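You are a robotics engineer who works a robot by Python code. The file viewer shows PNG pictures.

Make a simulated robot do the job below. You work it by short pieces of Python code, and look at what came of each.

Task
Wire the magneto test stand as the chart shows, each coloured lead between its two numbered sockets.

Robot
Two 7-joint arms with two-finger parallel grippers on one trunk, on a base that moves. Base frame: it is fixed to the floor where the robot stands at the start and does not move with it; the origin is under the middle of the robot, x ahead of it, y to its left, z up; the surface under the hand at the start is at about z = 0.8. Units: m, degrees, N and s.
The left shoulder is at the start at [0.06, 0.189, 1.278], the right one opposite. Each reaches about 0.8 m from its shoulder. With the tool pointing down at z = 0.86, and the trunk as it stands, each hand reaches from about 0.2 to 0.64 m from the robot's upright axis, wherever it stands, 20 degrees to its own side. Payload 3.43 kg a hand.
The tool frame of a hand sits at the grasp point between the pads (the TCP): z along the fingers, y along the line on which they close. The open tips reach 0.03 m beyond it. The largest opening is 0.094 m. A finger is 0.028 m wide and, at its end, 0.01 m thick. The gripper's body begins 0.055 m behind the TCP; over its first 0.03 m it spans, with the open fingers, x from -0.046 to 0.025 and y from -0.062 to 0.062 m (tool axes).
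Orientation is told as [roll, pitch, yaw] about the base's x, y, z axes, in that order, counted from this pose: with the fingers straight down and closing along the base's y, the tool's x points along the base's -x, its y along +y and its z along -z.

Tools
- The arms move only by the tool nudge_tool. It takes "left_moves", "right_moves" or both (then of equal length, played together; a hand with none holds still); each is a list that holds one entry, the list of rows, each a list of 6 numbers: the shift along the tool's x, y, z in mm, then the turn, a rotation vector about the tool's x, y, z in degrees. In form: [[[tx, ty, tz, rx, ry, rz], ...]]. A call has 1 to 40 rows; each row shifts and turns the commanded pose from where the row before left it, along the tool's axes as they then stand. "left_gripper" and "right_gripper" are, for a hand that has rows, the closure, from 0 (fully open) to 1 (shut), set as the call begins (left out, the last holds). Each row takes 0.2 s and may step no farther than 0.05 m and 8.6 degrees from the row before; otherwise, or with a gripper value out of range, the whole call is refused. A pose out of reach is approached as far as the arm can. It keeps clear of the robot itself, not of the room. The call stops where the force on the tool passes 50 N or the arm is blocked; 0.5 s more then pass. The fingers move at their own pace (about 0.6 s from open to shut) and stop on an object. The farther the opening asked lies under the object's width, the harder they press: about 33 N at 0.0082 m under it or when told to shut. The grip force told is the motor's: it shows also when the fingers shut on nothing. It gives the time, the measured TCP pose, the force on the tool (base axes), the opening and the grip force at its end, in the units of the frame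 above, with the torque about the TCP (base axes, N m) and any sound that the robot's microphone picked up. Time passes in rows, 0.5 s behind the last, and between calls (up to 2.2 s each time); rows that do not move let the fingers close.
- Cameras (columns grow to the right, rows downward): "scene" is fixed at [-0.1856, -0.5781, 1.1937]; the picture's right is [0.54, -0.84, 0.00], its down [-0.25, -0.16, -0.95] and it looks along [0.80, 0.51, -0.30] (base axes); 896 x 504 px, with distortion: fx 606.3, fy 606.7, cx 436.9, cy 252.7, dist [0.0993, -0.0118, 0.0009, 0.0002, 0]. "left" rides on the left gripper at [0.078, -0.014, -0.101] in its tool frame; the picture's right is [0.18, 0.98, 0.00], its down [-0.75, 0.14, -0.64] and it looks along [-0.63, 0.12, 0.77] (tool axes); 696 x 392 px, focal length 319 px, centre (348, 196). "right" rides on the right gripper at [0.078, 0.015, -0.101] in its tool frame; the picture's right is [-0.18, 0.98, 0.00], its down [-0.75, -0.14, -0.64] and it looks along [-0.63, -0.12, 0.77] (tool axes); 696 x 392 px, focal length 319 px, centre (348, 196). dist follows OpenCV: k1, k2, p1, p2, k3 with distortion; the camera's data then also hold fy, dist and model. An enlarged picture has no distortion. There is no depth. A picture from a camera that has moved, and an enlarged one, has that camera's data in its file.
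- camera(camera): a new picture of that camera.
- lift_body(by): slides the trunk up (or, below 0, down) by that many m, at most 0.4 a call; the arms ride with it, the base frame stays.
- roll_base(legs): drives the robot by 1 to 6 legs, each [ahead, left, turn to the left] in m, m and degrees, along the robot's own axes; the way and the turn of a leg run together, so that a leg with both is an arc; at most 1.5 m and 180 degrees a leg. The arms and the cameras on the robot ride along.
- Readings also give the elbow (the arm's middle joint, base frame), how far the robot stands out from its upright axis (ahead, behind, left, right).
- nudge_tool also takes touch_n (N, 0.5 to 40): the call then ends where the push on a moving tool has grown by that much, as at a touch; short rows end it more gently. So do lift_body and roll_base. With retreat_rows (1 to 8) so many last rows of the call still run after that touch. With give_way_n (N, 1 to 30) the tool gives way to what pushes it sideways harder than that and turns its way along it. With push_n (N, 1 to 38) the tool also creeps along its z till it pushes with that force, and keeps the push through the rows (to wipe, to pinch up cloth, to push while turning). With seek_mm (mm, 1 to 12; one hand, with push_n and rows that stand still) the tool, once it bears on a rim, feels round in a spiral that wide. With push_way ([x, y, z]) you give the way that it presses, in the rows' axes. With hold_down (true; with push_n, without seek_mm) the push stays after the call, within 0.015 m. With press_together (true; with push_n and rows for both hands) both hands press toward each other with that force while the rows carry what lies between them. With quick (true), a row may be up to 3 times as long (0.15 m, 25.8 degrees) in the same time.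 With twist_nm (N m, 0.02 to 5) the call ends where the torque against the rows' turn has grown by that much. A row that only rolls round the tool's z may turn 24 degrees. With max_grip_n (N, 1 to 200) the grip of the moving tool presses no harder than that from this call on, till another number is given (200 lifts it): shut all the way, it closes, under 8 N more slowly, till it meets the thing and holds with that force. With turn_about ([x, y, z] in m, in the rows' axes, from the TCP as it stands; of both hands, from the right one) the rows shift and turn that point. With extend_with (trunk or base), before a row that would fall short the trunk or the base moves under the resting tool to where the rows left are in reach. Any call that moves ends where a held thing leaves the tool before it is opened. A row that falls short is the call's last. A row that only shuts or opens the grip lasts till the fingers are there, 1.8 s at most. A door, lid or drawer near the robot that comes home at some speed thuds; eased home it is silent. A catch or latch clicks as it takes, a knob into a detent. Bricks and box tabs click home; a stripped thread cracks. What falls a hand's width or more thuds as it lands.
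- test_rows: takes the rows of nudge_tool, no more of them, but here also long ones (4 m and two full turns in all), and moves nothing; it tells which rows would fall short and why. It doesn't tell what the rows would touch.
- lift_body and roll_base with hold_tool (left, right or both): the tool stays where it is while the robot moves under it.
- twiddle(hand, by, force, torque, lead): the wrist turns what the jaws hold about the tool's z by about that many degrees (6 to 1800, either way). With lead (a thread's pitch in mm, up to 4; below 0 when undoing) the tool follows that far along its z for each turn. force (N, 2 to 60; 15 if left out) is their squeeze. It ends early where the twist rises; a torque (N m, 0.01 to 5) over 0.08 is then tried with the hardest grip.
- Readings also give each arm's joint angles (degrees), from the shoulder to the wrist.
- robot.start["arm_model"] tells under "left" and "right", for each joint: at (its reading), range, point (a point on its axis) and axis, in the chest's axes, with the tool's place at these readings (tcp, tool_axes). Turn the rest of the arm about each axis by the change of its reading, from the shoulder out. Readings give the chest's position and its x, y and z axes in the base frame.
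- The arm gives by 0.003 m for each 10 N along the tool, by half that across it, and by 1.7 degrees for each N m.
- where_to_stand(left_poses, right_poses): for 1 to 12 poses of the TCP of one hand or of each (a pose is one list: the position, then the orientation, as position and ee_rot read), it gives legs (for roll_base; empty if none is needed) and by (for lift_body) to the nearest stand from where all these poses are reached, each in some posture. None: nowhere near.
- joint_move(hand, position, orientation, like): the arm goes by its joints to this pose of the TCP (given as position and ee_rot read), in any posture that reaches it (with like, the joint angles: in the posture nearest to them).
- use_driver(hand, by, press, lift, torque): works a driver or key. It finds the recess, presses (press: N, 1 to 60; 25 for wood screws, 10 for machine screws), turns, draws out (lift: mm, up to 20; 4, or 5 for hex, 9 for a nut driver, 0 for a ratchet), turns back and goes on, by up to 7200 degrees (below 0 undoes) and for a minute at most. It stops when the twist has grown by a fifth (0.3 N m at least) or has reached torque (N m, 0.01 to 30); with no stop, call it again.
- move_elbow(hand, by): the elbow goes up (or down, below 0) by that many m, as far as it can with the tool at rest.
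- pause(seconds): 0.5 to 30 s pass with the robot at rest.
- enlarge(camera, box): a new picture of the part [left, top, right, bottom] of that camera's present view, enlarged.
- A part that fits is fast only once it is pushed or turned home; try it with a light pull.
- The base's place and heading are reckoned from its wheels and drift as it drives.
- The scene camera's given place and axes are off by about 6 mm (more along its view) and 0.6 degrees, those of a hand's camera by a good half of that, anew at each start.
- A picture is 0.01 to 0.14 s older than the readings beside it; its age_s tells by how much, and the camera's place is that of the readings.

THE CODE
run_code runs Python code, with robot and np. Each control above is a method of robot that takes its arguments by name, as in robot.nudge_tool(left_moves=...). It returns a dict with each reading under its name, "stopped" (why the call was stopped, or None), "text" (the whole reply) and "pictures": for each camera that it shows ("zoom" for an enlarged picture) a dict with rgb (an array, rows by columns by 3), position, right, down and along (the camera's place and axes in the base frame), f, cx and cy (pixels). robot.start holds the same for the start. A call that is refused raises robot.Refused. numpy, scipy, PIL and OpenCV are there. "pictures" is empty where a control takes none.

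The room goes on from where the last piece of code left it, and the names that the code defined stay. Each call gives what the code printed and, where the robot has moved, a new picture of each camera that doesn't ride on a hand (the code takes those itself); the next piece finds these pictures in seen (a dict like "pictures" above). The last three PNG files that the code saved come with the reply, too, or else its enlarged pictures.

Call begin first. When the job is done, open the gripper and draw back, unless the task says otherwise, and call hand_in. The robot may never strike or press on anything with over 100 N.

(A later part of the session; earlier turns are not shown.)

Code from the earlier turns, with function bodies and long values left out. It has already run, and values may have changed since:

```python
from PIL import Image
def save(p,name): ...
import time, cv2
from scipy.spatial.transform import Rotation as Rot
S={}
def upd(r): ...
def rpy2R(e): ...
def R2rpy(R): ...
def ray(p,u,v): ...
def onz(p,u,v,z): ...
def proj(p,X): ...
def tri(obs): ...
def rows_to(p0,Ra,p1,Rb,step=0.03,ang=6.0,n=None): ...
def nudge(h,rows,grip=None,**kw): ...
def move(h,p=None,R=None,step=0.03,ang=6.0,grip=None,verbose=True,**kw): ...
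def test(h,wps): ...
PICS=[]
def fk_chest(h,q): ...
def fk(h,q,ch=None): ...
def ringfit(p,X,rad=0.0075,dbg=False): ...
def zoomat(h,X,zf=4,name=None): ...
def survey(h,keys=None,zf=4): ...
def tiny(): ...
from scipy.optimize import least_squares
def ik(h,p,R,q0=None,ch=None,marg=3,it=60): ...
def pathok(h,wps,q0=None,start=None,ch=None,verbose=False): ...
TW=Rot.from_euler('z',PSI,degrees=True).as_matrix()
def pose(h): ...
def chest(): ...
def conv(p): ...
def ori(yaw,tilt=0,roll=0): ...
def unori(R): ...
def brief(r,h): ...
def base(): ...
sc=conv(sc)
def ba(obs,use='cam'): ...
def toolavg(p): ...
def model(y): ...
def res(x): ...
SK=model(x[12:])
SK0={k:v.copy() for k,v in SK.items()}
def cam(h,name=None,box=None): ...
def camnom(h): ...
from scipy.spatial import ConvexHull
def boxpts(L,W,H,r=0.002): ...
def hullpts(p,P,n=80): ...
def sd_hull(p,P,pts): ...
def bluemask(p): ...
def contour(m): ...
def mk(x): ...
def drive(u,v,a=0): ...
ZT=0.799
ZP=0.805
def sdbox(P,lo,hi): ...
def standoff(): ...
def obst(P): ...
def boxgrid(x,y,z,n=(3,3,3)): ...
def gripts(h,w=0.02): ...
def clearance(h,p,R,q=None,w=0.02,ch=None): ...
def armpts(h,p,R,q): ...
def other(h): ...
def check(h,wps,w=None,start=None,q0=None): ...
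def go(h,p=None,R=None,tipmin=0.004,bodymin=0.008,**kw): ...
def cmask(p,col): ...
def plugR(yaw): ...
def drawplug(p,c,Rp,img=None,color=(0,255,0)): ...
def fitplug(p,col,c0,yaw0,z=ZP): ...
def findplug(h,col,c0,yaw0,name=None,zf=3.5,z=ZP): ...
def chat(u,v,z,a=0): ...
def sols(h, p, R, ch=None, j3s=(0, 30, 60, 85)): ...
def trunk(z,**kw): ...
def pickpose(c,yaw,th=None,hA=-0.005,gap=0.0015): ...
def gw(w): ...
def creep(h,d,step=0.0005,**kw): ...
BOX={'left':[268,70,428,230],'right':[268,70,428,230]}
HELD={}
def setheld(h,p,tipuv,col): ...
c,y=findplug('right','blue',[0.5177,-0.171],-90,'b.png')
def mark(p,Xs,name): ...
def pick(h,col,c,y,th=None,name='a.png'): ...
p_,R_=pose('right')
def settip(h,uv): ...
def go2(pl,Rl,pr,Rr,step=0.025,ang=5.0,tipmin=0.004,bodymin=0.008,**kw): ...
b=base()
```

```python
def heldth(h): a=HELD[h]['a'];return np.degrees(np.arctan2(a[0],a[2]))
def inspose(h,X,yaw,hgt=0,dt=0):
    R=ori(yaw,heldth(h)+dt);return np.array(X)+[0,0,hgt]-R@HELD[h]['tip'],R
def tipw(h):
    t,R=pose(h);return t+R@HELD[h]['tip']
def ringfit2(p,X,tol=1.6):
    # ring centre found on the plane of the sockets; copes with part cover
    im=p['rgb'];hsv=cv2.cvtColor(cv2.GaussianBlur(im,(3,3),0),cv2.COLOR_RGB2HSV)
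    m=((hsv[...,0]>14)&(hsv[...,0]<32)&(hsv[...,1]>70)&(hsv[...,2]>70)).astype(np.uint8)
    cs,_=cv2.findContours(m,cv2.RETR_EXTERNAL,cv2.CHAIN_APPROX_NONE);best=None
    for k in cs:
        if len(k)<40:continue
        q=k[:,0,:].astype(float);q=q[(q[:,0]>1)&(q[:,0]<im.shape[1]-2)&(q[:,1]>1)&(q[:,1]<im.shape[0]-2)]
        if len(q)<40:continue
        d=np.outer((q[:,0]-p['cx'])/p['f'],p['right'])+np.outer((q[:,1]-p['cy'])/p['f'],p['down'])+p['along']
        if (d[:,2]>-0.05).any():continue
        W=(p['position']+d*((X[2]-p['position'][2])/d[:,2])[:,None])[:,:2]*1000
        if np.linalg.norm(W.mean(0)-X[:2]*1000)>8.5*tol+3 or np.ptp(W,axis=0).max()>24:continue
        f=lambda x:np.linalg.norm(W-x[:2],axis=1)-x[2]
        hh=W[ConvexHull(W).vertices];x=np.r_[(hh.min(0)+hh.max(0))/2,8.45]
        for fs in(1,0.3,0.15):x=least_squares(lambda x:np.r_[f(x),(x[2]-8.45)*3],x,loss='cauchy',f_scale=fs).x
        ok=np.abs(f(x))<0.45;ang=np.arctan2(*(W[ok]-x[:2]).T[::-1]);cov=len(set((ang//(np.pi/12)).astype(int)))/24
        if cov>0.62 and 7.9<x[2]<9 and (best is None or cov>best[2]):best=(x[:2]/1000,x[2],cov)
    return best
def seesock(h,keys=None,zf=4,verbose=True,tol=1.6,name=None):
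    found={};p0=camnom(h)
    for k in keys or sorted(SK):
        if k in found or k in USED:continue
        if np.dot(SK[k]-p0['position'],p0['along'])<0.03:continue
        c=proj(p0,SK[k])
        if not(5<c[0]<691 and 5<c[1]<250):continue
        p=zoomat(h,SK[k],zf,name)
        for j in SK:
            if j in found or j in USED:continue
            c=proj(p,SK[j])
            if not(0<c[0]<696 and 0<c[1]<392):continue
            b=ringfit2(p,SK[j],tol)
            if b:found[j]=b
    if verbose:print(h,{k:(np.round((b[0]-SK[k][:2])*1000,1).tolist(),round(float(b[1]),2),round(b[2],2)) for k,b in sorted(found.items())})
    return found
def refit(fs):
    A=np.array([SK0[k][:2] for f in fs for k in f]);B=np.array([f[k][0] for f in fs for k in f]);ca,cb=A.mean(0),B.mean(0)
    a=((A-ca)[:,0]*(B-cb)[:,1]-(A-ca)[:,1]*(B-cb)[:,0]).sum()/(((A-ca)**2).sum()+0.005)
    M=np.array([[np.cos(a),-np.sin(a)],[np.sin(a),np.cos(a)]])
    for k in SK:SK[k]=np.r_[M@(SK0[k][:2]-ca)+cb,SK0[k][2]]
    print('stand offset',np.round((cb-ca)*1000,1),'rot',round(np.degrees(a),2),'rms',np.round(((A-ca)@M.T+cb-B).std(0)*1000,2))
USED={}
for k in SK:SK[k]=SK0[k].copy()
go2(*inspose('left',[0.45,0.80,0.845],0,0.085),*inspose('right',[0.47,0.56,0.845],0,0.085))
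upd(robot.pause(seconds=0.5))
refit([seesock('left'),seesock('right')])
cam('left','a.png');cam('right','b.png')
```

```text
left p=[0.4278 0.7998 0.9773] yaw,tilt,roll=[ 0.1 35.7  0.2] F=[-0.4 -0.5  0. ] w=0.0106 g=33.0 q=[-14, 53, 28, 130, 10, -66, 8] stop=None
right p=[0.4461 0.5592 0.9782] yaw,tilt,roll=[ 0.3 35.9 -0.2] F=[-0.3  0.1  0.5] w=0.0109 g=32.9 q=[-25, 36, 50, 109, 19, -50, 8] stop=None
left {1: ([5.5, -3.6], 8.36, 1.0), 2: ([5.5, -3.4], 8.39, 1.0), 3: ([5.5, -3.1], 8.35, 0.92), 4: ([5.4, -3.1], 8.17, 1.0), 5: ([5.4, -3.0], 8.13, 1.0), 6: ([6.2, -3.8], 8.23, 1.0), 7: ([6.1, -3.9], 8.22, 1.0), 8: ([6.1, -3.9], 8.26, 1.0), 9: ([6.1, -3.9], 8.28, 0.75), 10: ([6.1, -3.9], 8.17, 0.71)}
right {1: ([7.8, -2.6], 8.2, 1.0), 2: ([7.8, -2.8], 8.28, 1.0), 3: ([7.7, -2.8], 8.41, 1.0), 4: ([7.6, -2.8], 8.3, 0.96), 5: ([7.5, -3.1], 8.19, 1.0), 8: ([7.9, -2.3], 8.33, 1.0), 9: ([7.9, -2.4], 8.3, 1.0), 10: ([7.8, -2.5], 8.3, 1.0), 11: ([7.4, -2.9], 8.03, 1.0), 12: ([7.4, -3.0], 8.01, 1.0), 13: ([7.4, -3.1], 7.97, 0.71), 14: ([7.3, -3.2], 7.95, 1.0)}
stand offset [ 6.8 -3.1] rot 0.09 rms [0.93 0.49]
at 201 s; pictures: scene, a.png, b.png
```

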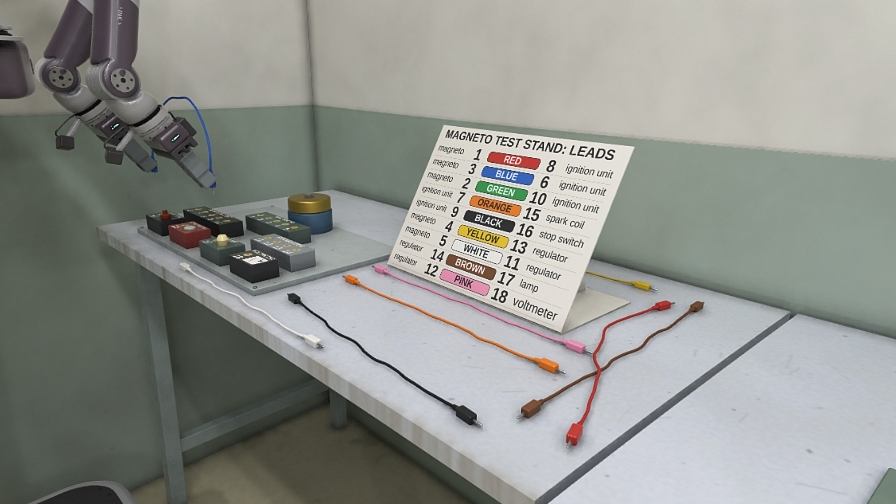

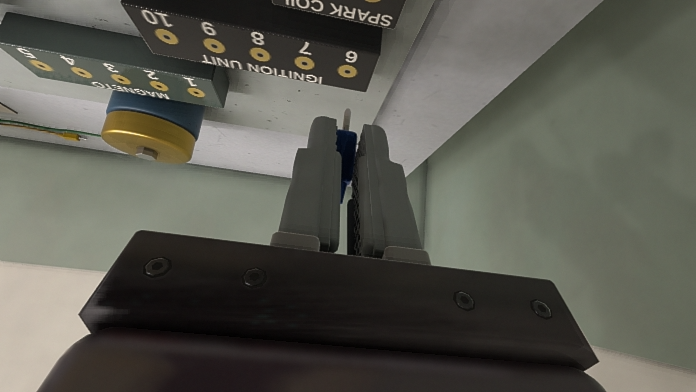

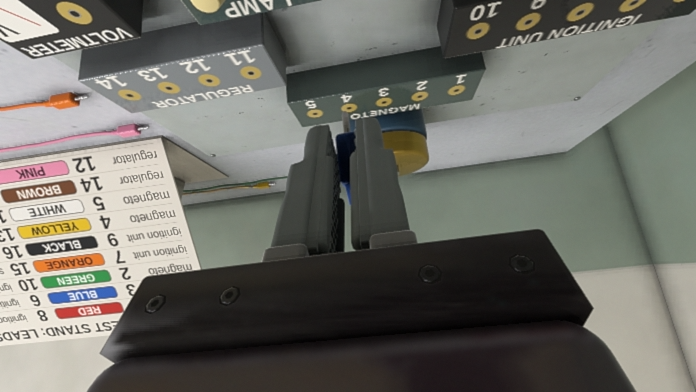

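```python
go2(*inspose('left',SK[6],0,0.04),*inspose('right',SK[3],0,0.04))
go2(*inspose('left',SK[6],0,0.008),*inspose('right',SK[3],0,0.008),step=0.01)
def relook(h,k,name=None):
    p=zoomat(h,(SK[k]+tipw(h))/2,5);t,R=p['tool'];tip=t+R@HELD[h]['tip'];b=ringfit2(p,SK[k])
    if name:mark(p,[tip,np.r_[tip[:2],SK[k][2]]]+([np.r_[b[0],SK[k][2]]] if b else []),name)
    if not b:print('ring not found; tip',tip);return None
    e=np.r_[b[0],SK[k][2]]-tip;print(h,k,'socket-tip mm',np.round(e*1000,2),'ring r',round(b[1],2),b[2],'vs map',np.round((b[0]-SK[k][:2])*1000,2));return e
upd(robot.pause(seconds=0.5))
el=relook('left',6,'a.png');er=relook('right',3,'b.png')
c=proj(sc,SK[3]);cam('scene','c.png',box=[c[0]-110,c[1]-70,c[0]+60,c[1]+26])
```

```text
left p=[0.5117 0.8049 0.9344] yaw,tilt,roll=[ 0.  36.1 -0.1] F=[ 0.  -0.4 -0.1] w=0.0106 g=33.0 q=[-9, 61, 21, 113, 7, -52, 3] stop=None
right p=[0.5915 0.5858 0.9336] yaw,tilt,roll=[-0.1 36.3  0.1] F=[-0.3 -0.6  0.4] w=0.0109 g=32.9 q=[-19, 55, 35, 82, 23, -30, -5] stop=None
left p=[0.5136 0.8036 0.9023] yaw,tilt,roll=[ 0.  36.1 -0.1] F=[ 0.9  0.  -0.1] w=0.0106 g=32.9 q=[-9, 68, 22, 107, 7, -52, 3] stop=None
right p=[0.5925 0.5851 0.8987] yaw,tilt,roll=[-0.2 36.3  0.1] F=[-0.1  0.1  0.7] w=0.0109 g=33.2 q=[-19, 62, 35, 76, 22, -30, -4] stop=None
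left 6 socket-tip mm [ 0.89  0.44 -7.38] ring r 8.27 1.0 vs map [1.77 0.35]
right 3 socket-tip mm [-1.14  1.13 -6.2 ] ring r 8.18 1.0 vs map [-0.13 -0.05]
at 205 s; pictures: scene, a.png, b.png, c.png
```

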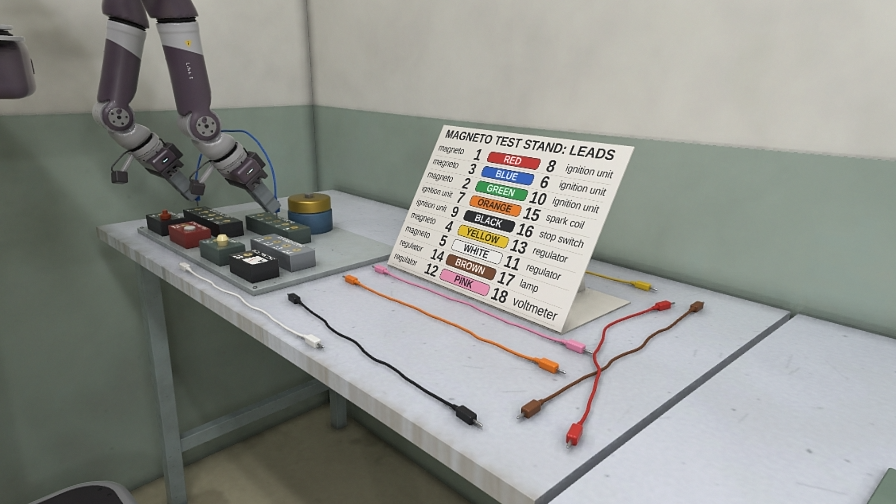

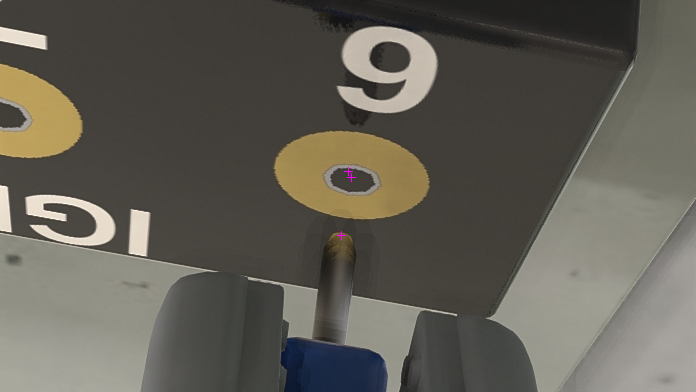

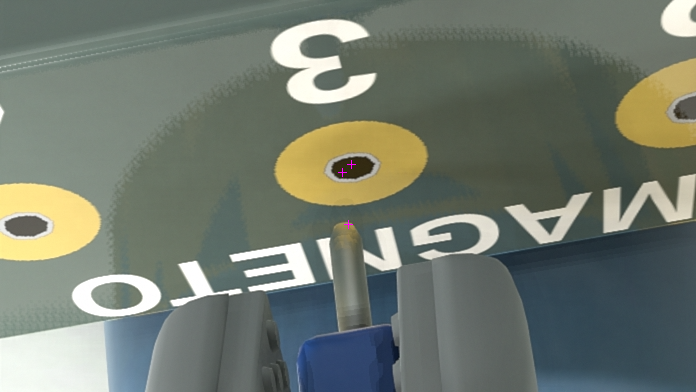

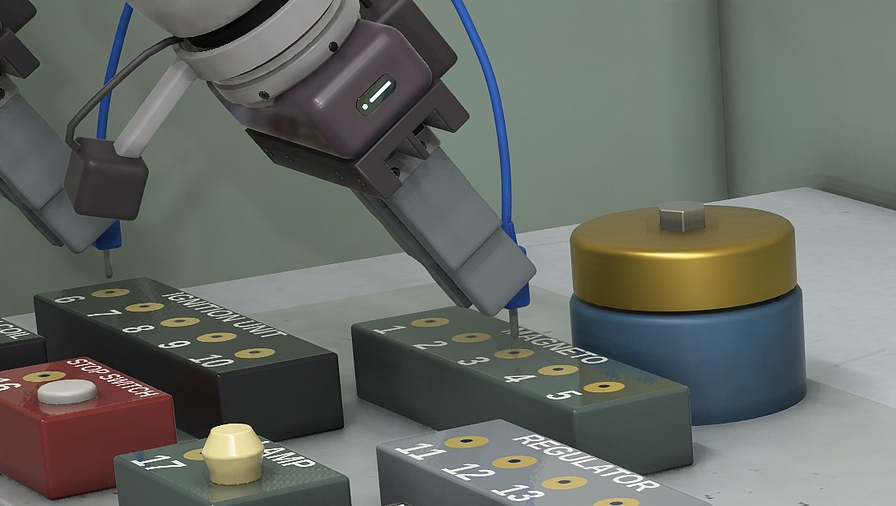

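```python
def depth(h,k): return (SK[k][2]-tipw(h)[2])*1000
creep('left',[el[0]*0.6,el[1],-0.004],0.002)
el=relook('left',6)
creep('left',[el[0]*0.5,el[1],0],0.002)
r=creep('left',[0,0,el[2]-0.005],0.0005,touch_n=5);print(depth('left',6))
r=upd(robot.pause(seconds=0.6));print(brief(r,'left'))
relook('left',6,'a.png')
```

```text
left p=[0.5137 0.8052 0.8973] yaw,tilt,roll=[ 0.  36.1 -0.1] F=[-0.   0.1  0.2] w=0.0106 g=32.7 q=[-9, 68, 22, 106, 7, -52, 3] stop=None
left 6 socket-tip mm [ 1.59 -0.03 -3.51] ring r 8.29 0.9583333333333334 vs map [2.12 0.2 ]
left p=[0.5132 0.8039 0.8969] yaw,tilt,roll=[ 0.  36.1 -0.1] F=[-0.1 -0.8 -0.4] w=0.0106 g=33.0 q=[-9, 68, 22, 106, 7, -52, 3] stop=None
left p=[0.5148 0.8033 0.8927] yaw,tilt,roll=[-0.  36.  -0.2] F=[-0.4  1.1 -0.6] w=0.0106 g=32.6 q=[-9, 69, 22, 106, 7, -52, 3] stop=stopped in row 12 (left hand): the force on the tool changed by as much as was asked; the commanded pose now lies on the row's line, as far along as the tool got
0.670421773893981
left p=[0.514  0.8041 0.8929] yaw,tilt,roll=[-0.  35.9 -0.2] F=[-0.6  0.2  0.5] w=0.0106 g=33.2 q=[-9, 69, 22, 106, 7, -52, 3] stop=None
left 6 socket-tip mm [-0.7  -0.22  0.54] ring r 8.19 0.9583333333333334 vs map [ 0.59 -0.23]
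at 210 s; pictures: scene, a.png
```

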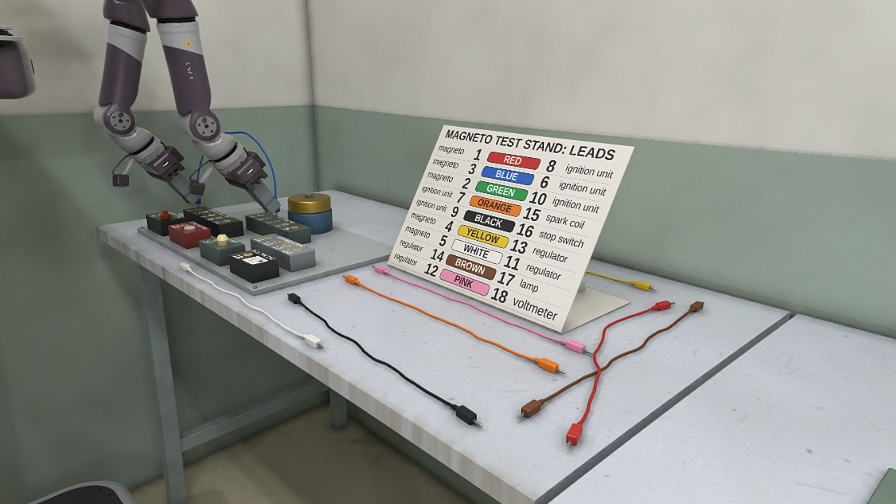

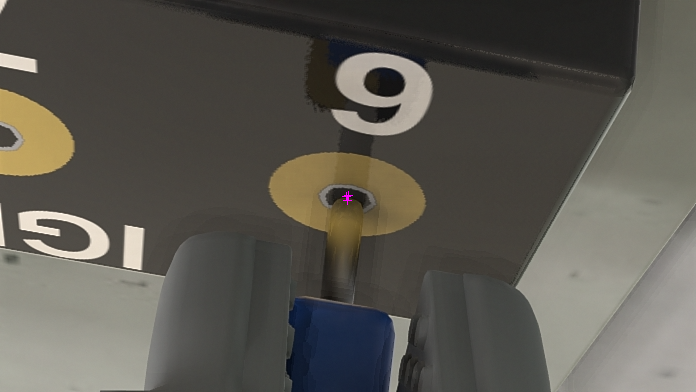

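```python
def F(h): return TW.T@np.array(S[h+'_ft_force'])
def rel(h,d,n=1,hold=2,**kw):
    p,R=pose(h);return nudge(h,rows_to(p,R,p+np.array(d),R,n=n)+[[0]*6]*hold,**kw)
for i in range(8):
    r=rel('left',[0,0,-0.0008]);print(i,round(depth('left',6),1),np.round(F('left'),1),np.round(tipw('left')[:2]*1000-SK[6][:2]*1000,1),[k for k in r if 'sound' in k])
    if F('left')[2]>13:break
relook('left',6,'a.png');print(r['text'][-300:])
```

```text
0 0.9 [-0.6  1.2  2.1] [ 0.9 -0.1] []
1 1.9 [-2.5 -1.  -0.6] [-0.1  0.7] []
2 1.9 [-3.   1.   0.1] [-0.1  1. ] []
3 3.4 [-3.1  1.3  3.1] [-0.3  0.3] []
4 3.5 [-3.  -0.8  3.2] [-0.3  0.3] []
5 2.9 [-3.8 -1.2  3.6] [-0.1 -0. ] []
6 6.4 [-2.9  0.2  2.7] [-0.4  0.9] []
7 5.0 [-2.2 -0.5  2.1] [-0.7 -0. ] []
left 6 socket-tip mm [1.81 0.1  5.59] ring r 8.2 0.9166666666666666 vs map [1.05 0.23]
out the tool's z of: [170.0, -170.0]
trunk travel left (down, up): [-0.881, 0.109]
robot x, y, heading: [0.2326, 0.6173, -15.0]
stands out: [0.552, 0.265, 0.264, 0.272]
chest position: [0.2359, 0.6176, 1.309]
chest axes: [[0.9667, -0.2559, -0.0016], [0.2559, 0.9667, -0.0001], [0.0016, -0.0003, 1.0]]
at 216 s; pictures: scene, a.png
```

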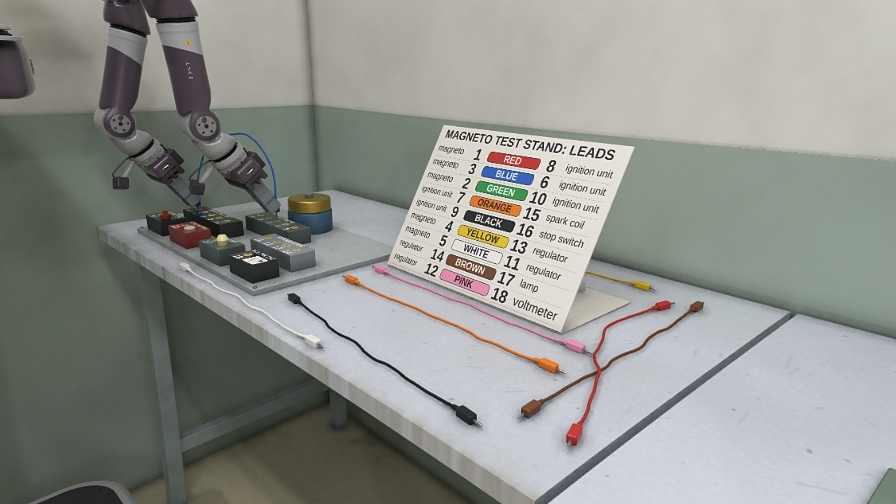

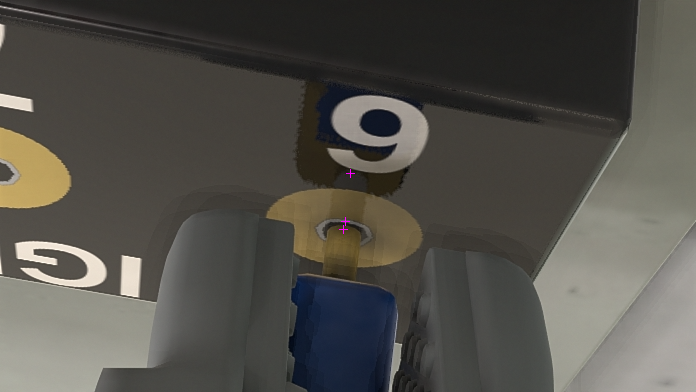

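```python
def snd(r): return [l for l in r['text'].split('\n') if 'sound' in l or 'click' in l or 'hear' in l]
for i in range(16):
    f=F('left');lat=np.clip(f[:2]*0.00015,-0.0004,0.0004)*(np.abs(f[:2])>1.5)
    r=rel('left',[lat[0],lat[1],-0.0009]);print(i,round(depth('left',6),1),np.round(F('left'),1),np.round(tipw('left')[:2]*1000-SK[6][:2]*1000,1),snd(r))
    if F('left')[2]>14:break
relook('left',6,'a.png')
c=proj(sc,SK[6]);cam('scene','b.png',box=[c[0]-60,c[1]-45,c[0]+60,c[1]+22])
```

```text
0 7.3 [-3.8 -0.8  3.7] [-0.7  0. ] []
1 7.7 [-3.3 -0.5  4.6] [-0.7 -0. ] []
2 7.5 [-2.3  0.9  4.7] [0.  0.8] []
3 7.2 [-1.6 -0.   6.5] [-0.8 -0.2] []
4 9.4 [-0.3  0.5  8.1] [-1.5  0.8] []
5 9.7 [-1.7  1.   8.1] [-1.2  1. ] []
6 9.8 [-1.6  0.9  9.7] [-1.3  1. ] []
7 11.1 [-2.   1.1  7.3] [0.2 0.7] []
8 11.6 [-1.   2.9  8. ] [-0.1  1.3] ['heard: snap']
9 12.1 [-0.8 -1.3  7.5] [-0.2  1.3] []
10 12.8 [-1.1 -1.2  7.8] [-0.9 -0.5] []
11 13.1 [-1.4 -0.6  8.9] [-0.9 -0.6] []
12 13.0 [-0.9 -1.7 11.4] [-0.9 -0.4] []
13 13.1 [-2.9 -0.5 15.9] [-0.9 -0.4] []
ring not found; tip [0.537  0.8028 0.8319]
at 226 s; pictures: scene, a.png, b.png
```

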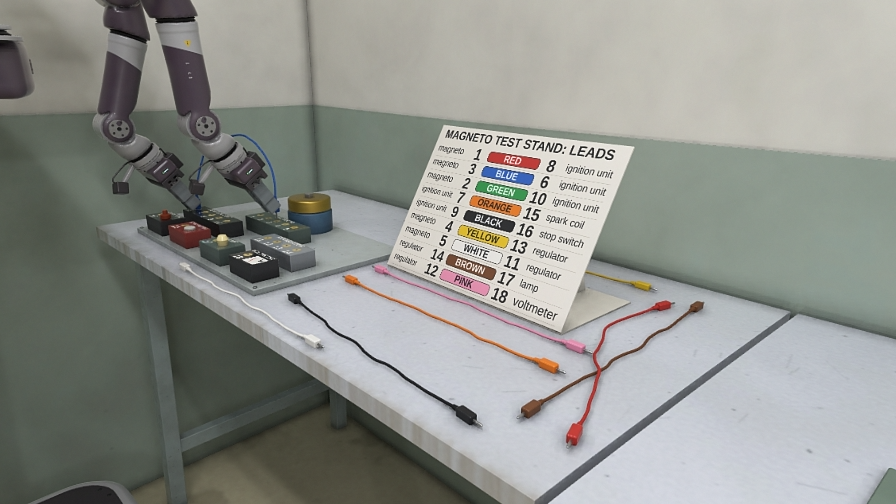

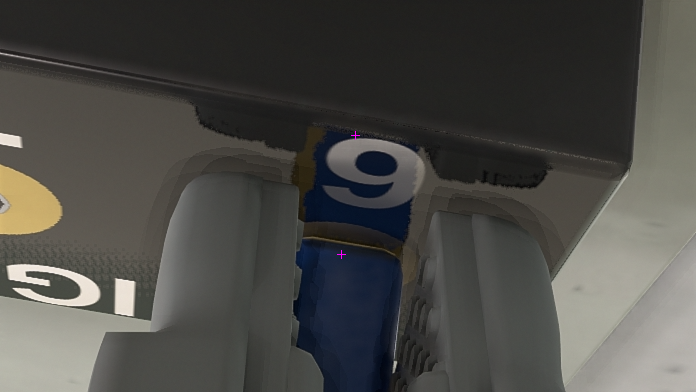

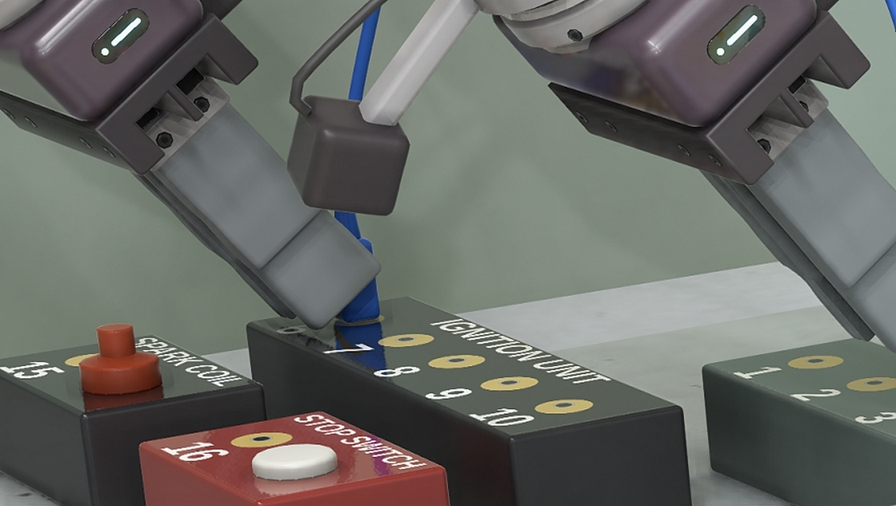

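```python
def unload(h):
    for i in range(6):
        f=F(h)
        if np.abs(f).max()<2.5:break
        rel(h,np.clip(f*[0.00012,0.00012,0.0002],-0.002,0.002)*(np.abs(f)>1.5))
    print('unloaded',np.round(F(h),1))
BIAS={'left':0.0,'right':0.0}
def align(h,k,name=None):
    R=pose(h)[1];es=[]
    for g in(0.004,0.0025):
        e=relook(h,k,name)
        if e is None:e=SK[k]-tipw(h)
        m=SK[k]-tipw(h);fwd=R[:,2]*[1,1,0];fwd/=np.linalg.norm(fwd);side=np.cross([0,0,1],fwd)
        d=side*(e@side)+fwd*(0.5*e@fwd+0.5*m@fwd+BIAS[h])*(1 if g>0.003 else 0.5);d[2]=e[2]+g
        rel(h,d,n=max(1,int(np.linalg.norm(d)/0.003)))
def press(h,k,fmax=16):
    log=[];snap=False;ok=False
    for i in range(34):
        f=F(h);dp=depth(h,k);lat=np.clip(f[:2]*0.00016,-0.0005,0.0005)*(np.abs(f[:2])>1.3)
        r=rel(h,[lat[0],lat[1],-0.0009 if (dp<3 or dp>11) else -0.0012]);f=F(h);dp=depth(h,k);s=snd(r);snap|=any('snap' in x for x in s)
        log.append(f"{dp:.1f}:({f[0]:.0f},{f[1]:.0f},{f[2]:.0f})"+(str(s) if s else ''))
        if r['stopped']:print(r['stopped']);break
        if dp<4 and f[2]>9:print('on the rim?');break
        if f[2]>fmax:ok=snap and dp>11.5;break
    print(' '.join(log));print(h,k,'seated' if ok else 'NOT SURE','snap',snap,'tip-map',np.round((tipw(h)-SK[k])*1000,1));return ok
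unload('left');USED[6]='blue'
align('right',3,'a.png')
if press('right',3): unload('right');USED[3]='blue'
relook('right',3,'b.png')
```

```text
unloaded [ 0.9 -2.3  1.7]
right 3 socket-tip mm [-0.94  1.52 -6.44] ring r 8.22 1.0 vs map [0.47 0.23]
right 3 socket-tip mm [ 0.79 -0.4  -4.7 ] ring r 8.24 0.9583333333333334 vs map [-0.15  0.48]
-0.8:(0,0,0) -0.2:(1,0,-0) 0.7:(0,-1,0) 1.6:(0,-1,1) 2.1:(2,1,-0) 1.8:(0,3,0) 3.0:(1,2,1) 3.9:(-0,-1,3) 5.9:(-2,1,1) 6.0:(1,-0,2) 6.8:(0,0,4) 7.0:(0,-0,5) 7.7:(-1,-0,6) 9.3:(-1,-0,9) 9.5:(-1,-0,8) 11.4:(-1,-1,7) 12.5:(-1,0,8)['heard: snap'] 12.8:(-1,1,8) 13.2:(-1,-1,10) 13.2:(-1,-2,14) 13.2:(-2,-0,12) 13.2:(-3,-1,16)
right 3 seated snap True tip-map [ -0.3   1.1 -13.2]
unloaded [2.1 0.6 0.6]
ring not found; tip [0.6168 0.5872 0.8318]
at 249 s; pictures: scene, a.png, b.png
```

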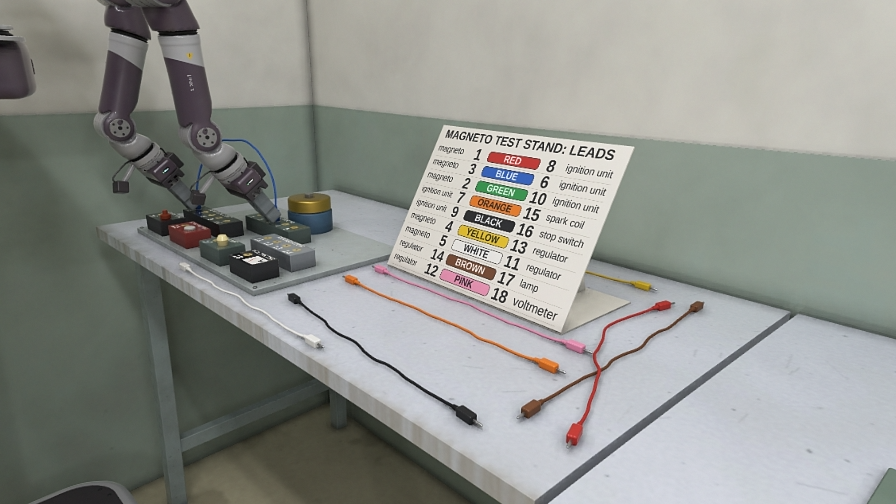

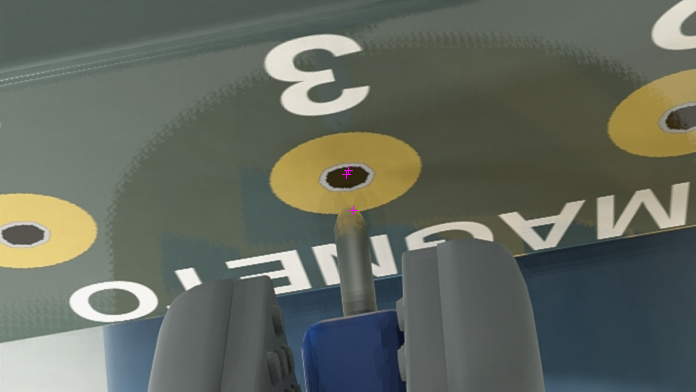

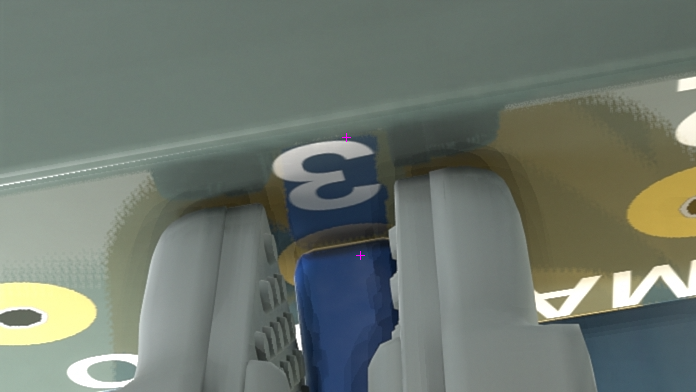

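```python
def release(h,w=0.021,back=0.06):
    nudge(h,[[0]*6],grip=gw(w));r=upd(robot.pause(seconds=0.5));print(brief(r,h))
    r=nudge(h,[[0,0,-4,0,0,0]]*3+[[0,0,-(back*1000-12)/6,0,0,0]]*6,touch_n=6);print(brief(r,h),snd(r));HELD.pop(h,None);return r
release('left');release('right')
def standview(name='c.png',box=(120,110,400,290)): cam('scene',name,box=box)
cam('left','a.png');cam('right','b.png');standview()
```

```text
left p=[0.5113 0.8051 0.8789] yaw,tilt,roll=[-0.2 35.7  0.1] F=[ 0.7 -0.3  1.4] w=0.0208 g=0.1 q=[-9, 71, 22, 103, 7, -52, 3] stop=None
left p=[0.4762 0.8046 0.928 ] yaw,tilt,roll=[-0.2 35.7  0.1] F=[ 0.6 -0.6  0.3] w=0.0208 g=0.1 q=[-10, 61, 26, 115, 7, -58, 4] stop=None []
right p=[0.5911 0.5867 0.8793] yaw,tilt,roll=[-0.  36.4  0.1] F=[-0.  -0.6 -0.4] w=0.0205 g=0.0 q=[-19, 66, 34, 73, 23, -31, -4] stop=None
right p=[0.557  0.5865 0.9278] yaw,tilt,roll=[-0.  36.4  0.1] F=[-0.1  0.4 -1.2] w=0.0205 g=0.0 q=[-21, 53, 40, 86, 22, -35, -1] stop=None []
at 258 s; pictures: scene, a.png, b.png, c.png
```

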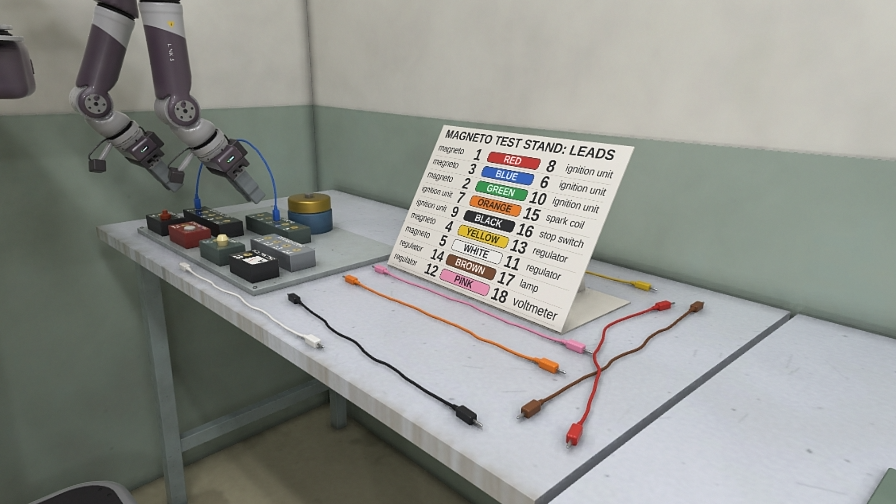

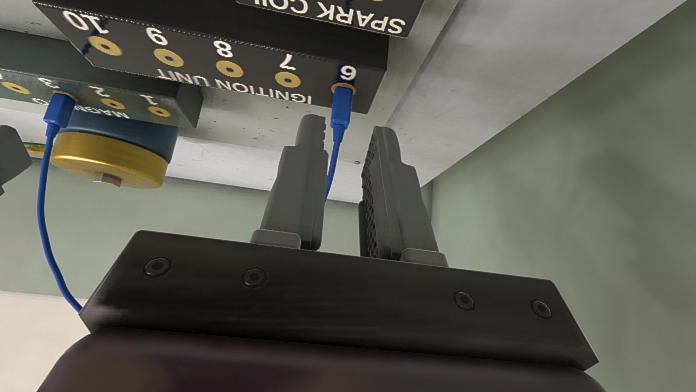

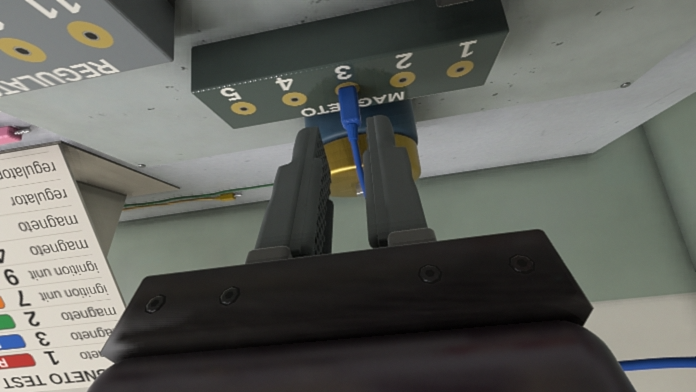

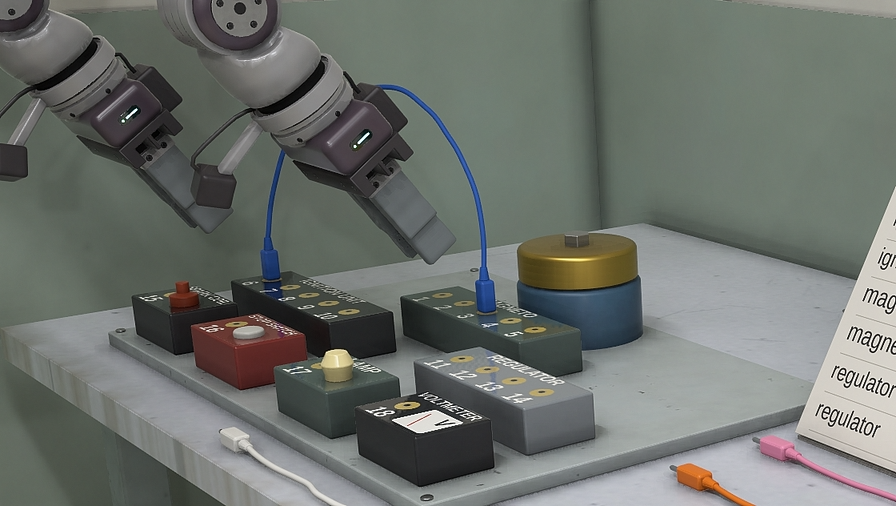

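```python
def park(z=1.14):
    b=base()
    for h,s in(('left',1),('right',-1)):
        p,R=pose(h)
        if unori(R)[1]>15 or S[h+'_joint angles'][5]<0:
            go(h,[b[0]+0.40,b[1]+s*0.189,z],ori(0,max(30,unori(R)[1])),verbose=False)
            go(h,[b[0]+0.36,b[1]+s*0.189,z],ori(0,0),verbose=False)
        go(h,[b[0]+0.29,b[1]+s*0.20,z],ori(0,0))
for h in('left','right'): nudge(h,[[0,0,-25,0,0,0]]*3,touch_n=6)
go('right',[0.46,0.52,1.08],ori(0,36));go('left',[0.44,0.81,1.08],ori(0,36))
park()
drive(0.20,0.33)
go('left',[0.68,0.50,1.14],ori(0,10))
pl=cam('left','a.png')
go('right',[0.42,0.12,1.10],ori(150,-10))
pr=cam('right','b.png')
```

```text
right p=[0.4621 0.5191 1.0787] yaw,tilt,roll=[-0. 36.  0.] F=[ 0.3 -0.5  0. ] w=0.0205 g=0.1 q=[-14, 14, 44, 124, 13, -38, 1] stop=None
left p=[0.4408 0.8106 1.0795] yaw,tilt,roll=[ 0.3 36.   0. ] F=[-0.5  0.3  0.4] w=0.0208 g=0.0 q=[-11, 25, 26, 140, 9, -48, 3] stop=None
left p=[0.3574 0.8568 1.1394] yaw,tilt,roll=[-0.1  0.2 -0.2] F=[-0.1  0.3 -0.1] w=0.0208 g=0.0 q=[3, 9, 13, 141, 1, 16, -4] stop=None
right p=[0.3569 0.4558 1.1386] yaw,tilt,roll=[-0.3  0.6  0.4] F=[0.1 0.5 0.1] w=0.0205 g=0.1 q=[3, 5, 23, 136, 1, 16, -4] stop=None
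base [ 0.2044  0.3316 -0.2   ] None
left p=[0.6806 0.5003 1.1406] yaw,tilt,roll=[-0.2  9.8  0. ] F=[ 0.3 -0.3  0.3] w=0.0208 g=0.0 q=[-2, 30, 8, 110, -1, 22, 3] stop=None
right p=[0.4311 0.1219 1.1048] yaw,tilt,roll=[132.9  -9.3  -1.3] F=[ 0.7  0.3 -0.4] w=0.0205 g=0.1 q=[-1, -18, 53, 137, -87, 6, -45] stop=None
Traceback (most recent call last):
  File "code40", line 16, in <module>
    go('right',[0.42,0.12,1.10],ori(150,-10))
    ~~^^^^^^^^^^^^^^^^^^^^^^^^^^^^^^^^^^^^^^^
  File "code20", line 63, in go
    if not r['stopped'] and (np.linalg.norm(pose(h)[0]-p)>0.006 or np.degrees(Rot.from_matrix(pose(h)[1].T@R).magnitude())>2): raise RuntimeError('fell short: '+r['text'][:400])
                                                                                                                               ^^^^^^^^^^^^^^^^^^^^^^^^^^^^^^^^^^^^^^^^^^^^^^^^^^
RuntimeError: fell short: time_s: 284.9
left_position: [0.7856, 0.3113, 1.1404]
left_ee_rot: [0.0, -9.8, -14.8]
left_ft_force: [0.1, 0.5, 0.2]
left_ft_torque: [-0.02, -0.03, 0.03]
left_width: 0.0208
left_gripper_force: 0.0
left_joint angles: [-2.2, 30.2, 7.4, 109.7, -1.0, 22.7, 3.2]
left_elbow: [0.5836, 0.3724, 1.5546]
right_position: [0.4479, 0.0085, 1.1048]
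right_ee_rot: [-1.3, 9.3, 118.0]
right_ft_force: [0.7, 0.1, -0.4
at 285 s; pictures: scene, a.png
```

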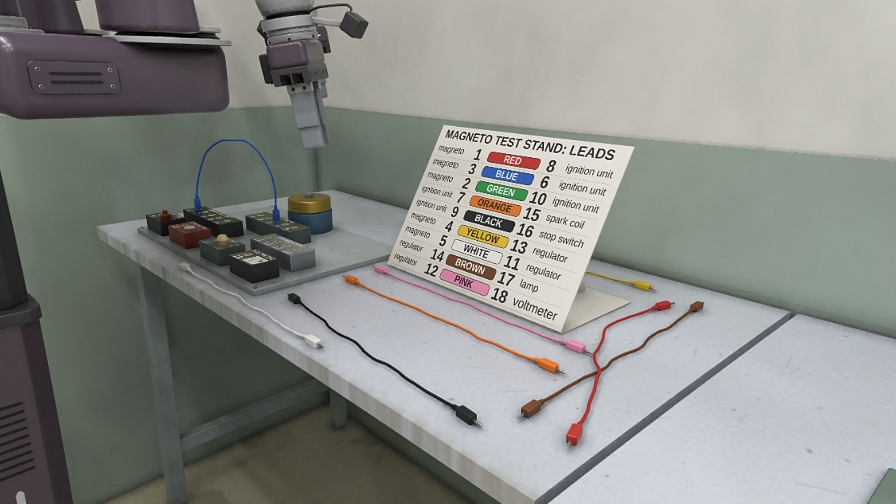

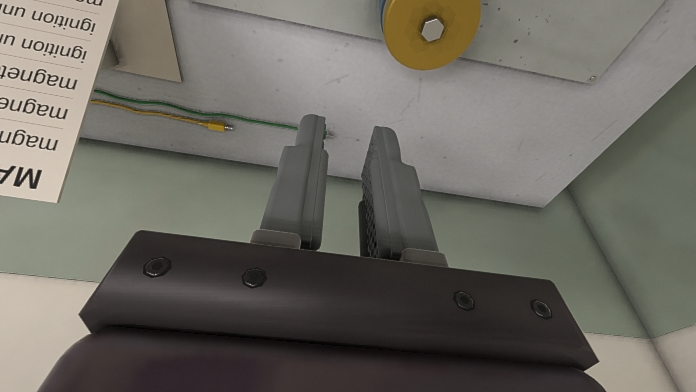

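```python
def onv(p,u,v,y):
    o,d=ray(p,u,v);return o+d*(y-o[1])/d[1]
print(base(),S['chest position'])
for y_ in(0.22,0.33,0.44):print('column',y_,onv(sc,40,305,y_),onv(sc,72,500,y_))
for y_ in(0.07,0.58):print('chest',onv(sc,228,105,y_),onv(sc,15,118,y_))
print('table back',onz(pl,545,207,ZT),onz(pl,100,141,ZT),'yellow',onz(pl,216,127,ZP),'green tip',onz(pl,333,132,ZP),'foot',onz(pl,182,81,.8),'chart top',tri([(pl,57,203),(sc,443,125)]))
print('wall corner',tri([(pl,650,333),(sc,314,106)]))
go('right',[0.50,0.13,1.13],ori(60,0));go('right',[0.50,0.13,1.13],ori(0,0))
```

```text
[ 0.2044  0.3316 -0.2   ] [0.2818, 0.2655, 1.3108]
column 0.22 [0.0913 0.22   0.9111] [0.0861 0.22   0.6411]
column 0.33 [0.1079 0.33   0.8734] [0.1019 0.33   0.5675]
column 0.44 [0.1244 0.44   0.8358] [0.1177 0.44   0.4939]
chest [0.2744 0.07   1.144 ] [0.0806 0.07   1.1385]
chest [0.506  0.58   1.1065] [0.1662 0.58   1.0969]
table back [1.0277 0.9739 0.799 ] [1.0273 0.1091 0.799 ] yellow [0.9483 0.3195 0.805 ] green tip [0.9193 0.5102 0.805 ] foot [0.8757 0.2787 0.8   ] chart top [0.8171 0.2944 1.0732]
wall corner [0.949  0.9712 1.07  ]
right p=[0.4997 0.129  1.1298] yaw,tilt,roll=[59.8  0.2  0. ] F=[0.3 0.2 0.5] w=0.0205 g=0.1 q=[2, 16, 6, 144, 0, 14, -63] stop=None
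right p=[0.4997 0.13   1.1294] yaw,tilt,roll=[-0.1 -0.   0. ] F=[ 0.5  0.5 -0.6] w=0.0205 g=0.1 q=[2, 10, 14, 139, 0, 17, -2] stop=None
at 293 s; pictures: scene
```

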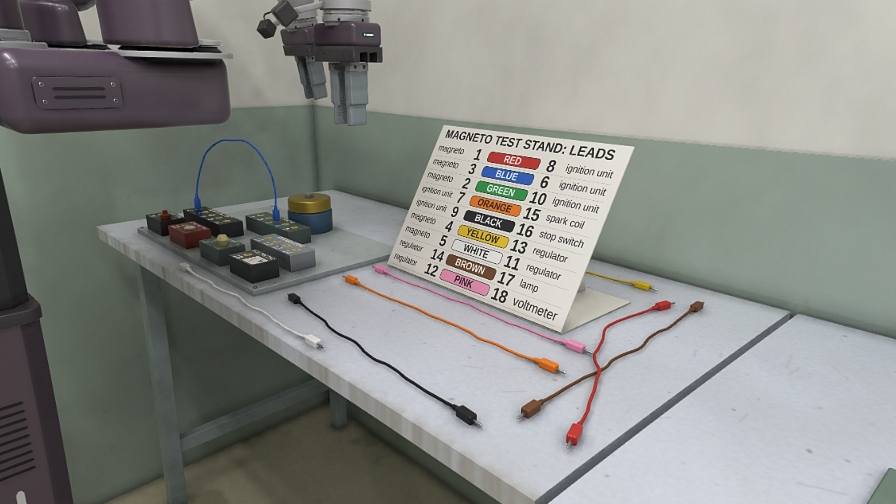

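```python
go('left',[0.55,0.52,1.16],ori(0,0))
print(S['chest position'])
drive(0.37,0.30)
go('left',[0.80,0.49,1.06],ori(60,0),grip=gw(0.04))
wps=[([0.917,0.485,0.90],ori(90,0)),([0.917,0.485,0.8305],ori(90,0)),([0.90,0.68,0.92],ori(90,0))]
print(check('left',wps));print(test('left',wps))
go('left',*wps[0]);upd(robot.pause(seconds=0.5))
cam('left','a.png');print(S['chest position'])
c,y=findplug('left','green',[0.918,0.483],90,'b.png',zf=3)
```

```text
left p=[0.5484 0.5212 1.1592] yaw,tilt,roll=[-0.1  0.3 -0.1] F=[ 0.2 -0.5 -0.6] w=0.0208 g=0.1 q=[1, 17, 4, 134, 0, 25, -1] stop=None
[0.2813, 0.2654, 1.3045]
base [0.3696 0.2954 0.1   ] None
left p=[0.7986 0.4908 1.0604] yaw,tilt,roll=[59.9 -0.   0.1] F=[-0.5  0.5 -1. ] w=0.0399 g=0.0 q=[1, 41, 8, 112, 0, 19, 59] stop=None
(np.float64(2.9586360918283698e-05), array([22.6806, 83.7936, -2.7095, 61.7603,  0.0245, 37.1348, 67.4604]), {'tip': (0.0015, 'table'), 'finger': (0.0285, 'table'), 'body': (0.049, 'wall'), 'cam': (0.0741, 'wall'), 'wrist': (0.065, 'wall'), 'arm': (0.0629, 'wall'), 'other': (0.232, 'arm')}, np.float64(7.518577910252745))
every row is in reach
left p=[0.9172 0.4852 0.9   ] yaw,tilt,roll=[89.9  0.   0.1] F=[-0.7 -0.2 -0.2] w=0.0399 g=0.1 q=[0, 81, 2, 67, 0, 30, 90] stop=None
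[0.4331, 0.1929, 1.3112]
green plug c=[0.9261 0.4883 0.805 ] yaw=89.4 rms=0.15mm n=62mm
at 301 s; pictures: scene, a.png, b.png
```

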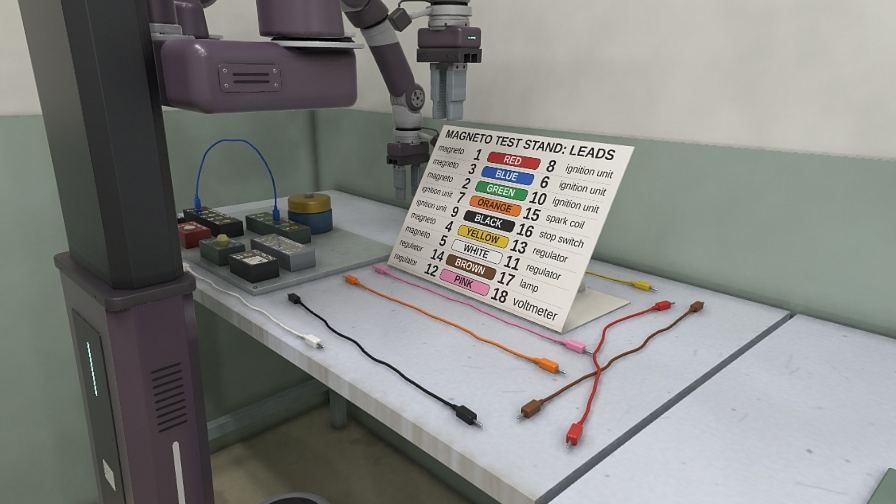

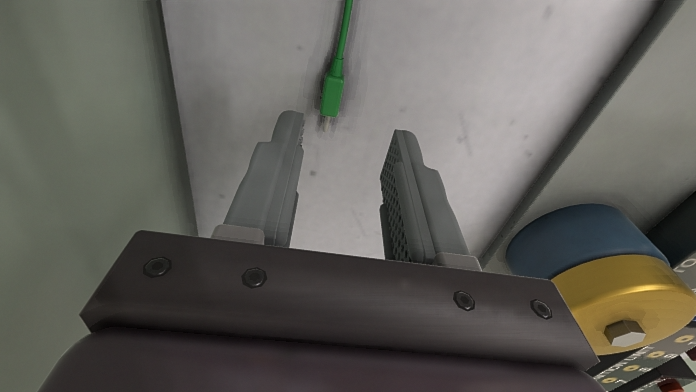

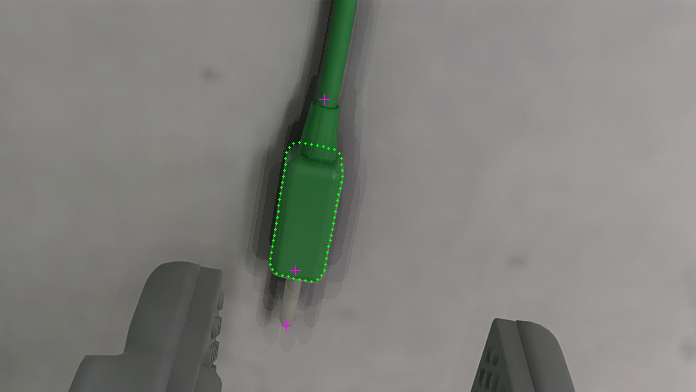

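```python
def vgrip(h,c,toolyaw,tilt=0,roll=0):
    R=ori(toolyaw,tilt,roll);P=np.array([c[0],c[1],0.8025])-R@[0,0,0.03]
    go(h,P+[0,0,0.015],R,step=0.015,verbose=False);go(h,P,R,step=0.003,tipmin=-0.005,touch_n=5)
    nudge(h,[[0]*6],grip=1.0,max_grip_n=60);r=upd(robot.pause(seconds=0.5));print(brief(r,h))
vgrip('left',c,y)
go('left',[0.926,0.50,0.87],tipmin=-1,step=0.01)
go('left',[0.92,0.70,0.93],ori(90,0),step=0.015,touch_n=6)
cam('left','a.png');standview('b.png',(200,100,700,380))
```

```text
left p=[0.9254 0.4874 0.834 ] yaw,tilt,roll=[89.5 -0.2 -0.2] F=[ 0.9 -0.3  0.4] w=0.0399 g=0.1 q=[1, 97, -2, 50, 0, 34, 89] stop=None
left p=[0.9257 0.487  0.8337] yaw,tilt,roll=[89.5  0.1  0.3] F=[0.1 0.  0.1] w=0.0108 g=33.1 q=[0, 97, -2, 50, 0, 35, 90] stop=None
left p=[0.9255 0.5016 0.8714] yaw,tilt,roll=[89.5  0.1  0.3] F=[ 0.7 -1.  -0.8] w=0.0108 g=33.2 q=[2, 89, 0, 58, 0, 34, 88] stop=None
left p=[0.9193 0.6988 0.929 ] yaw,tilt,roll=[90.  -0.4 -0.1] F=[ 1.  -0.5  0.6] w=0.0108 g=32.8 q=[24, 86, -3, 52, 0, 44, 66] stop=None
at 315 s; pictures: scene, a.png, b.png
```

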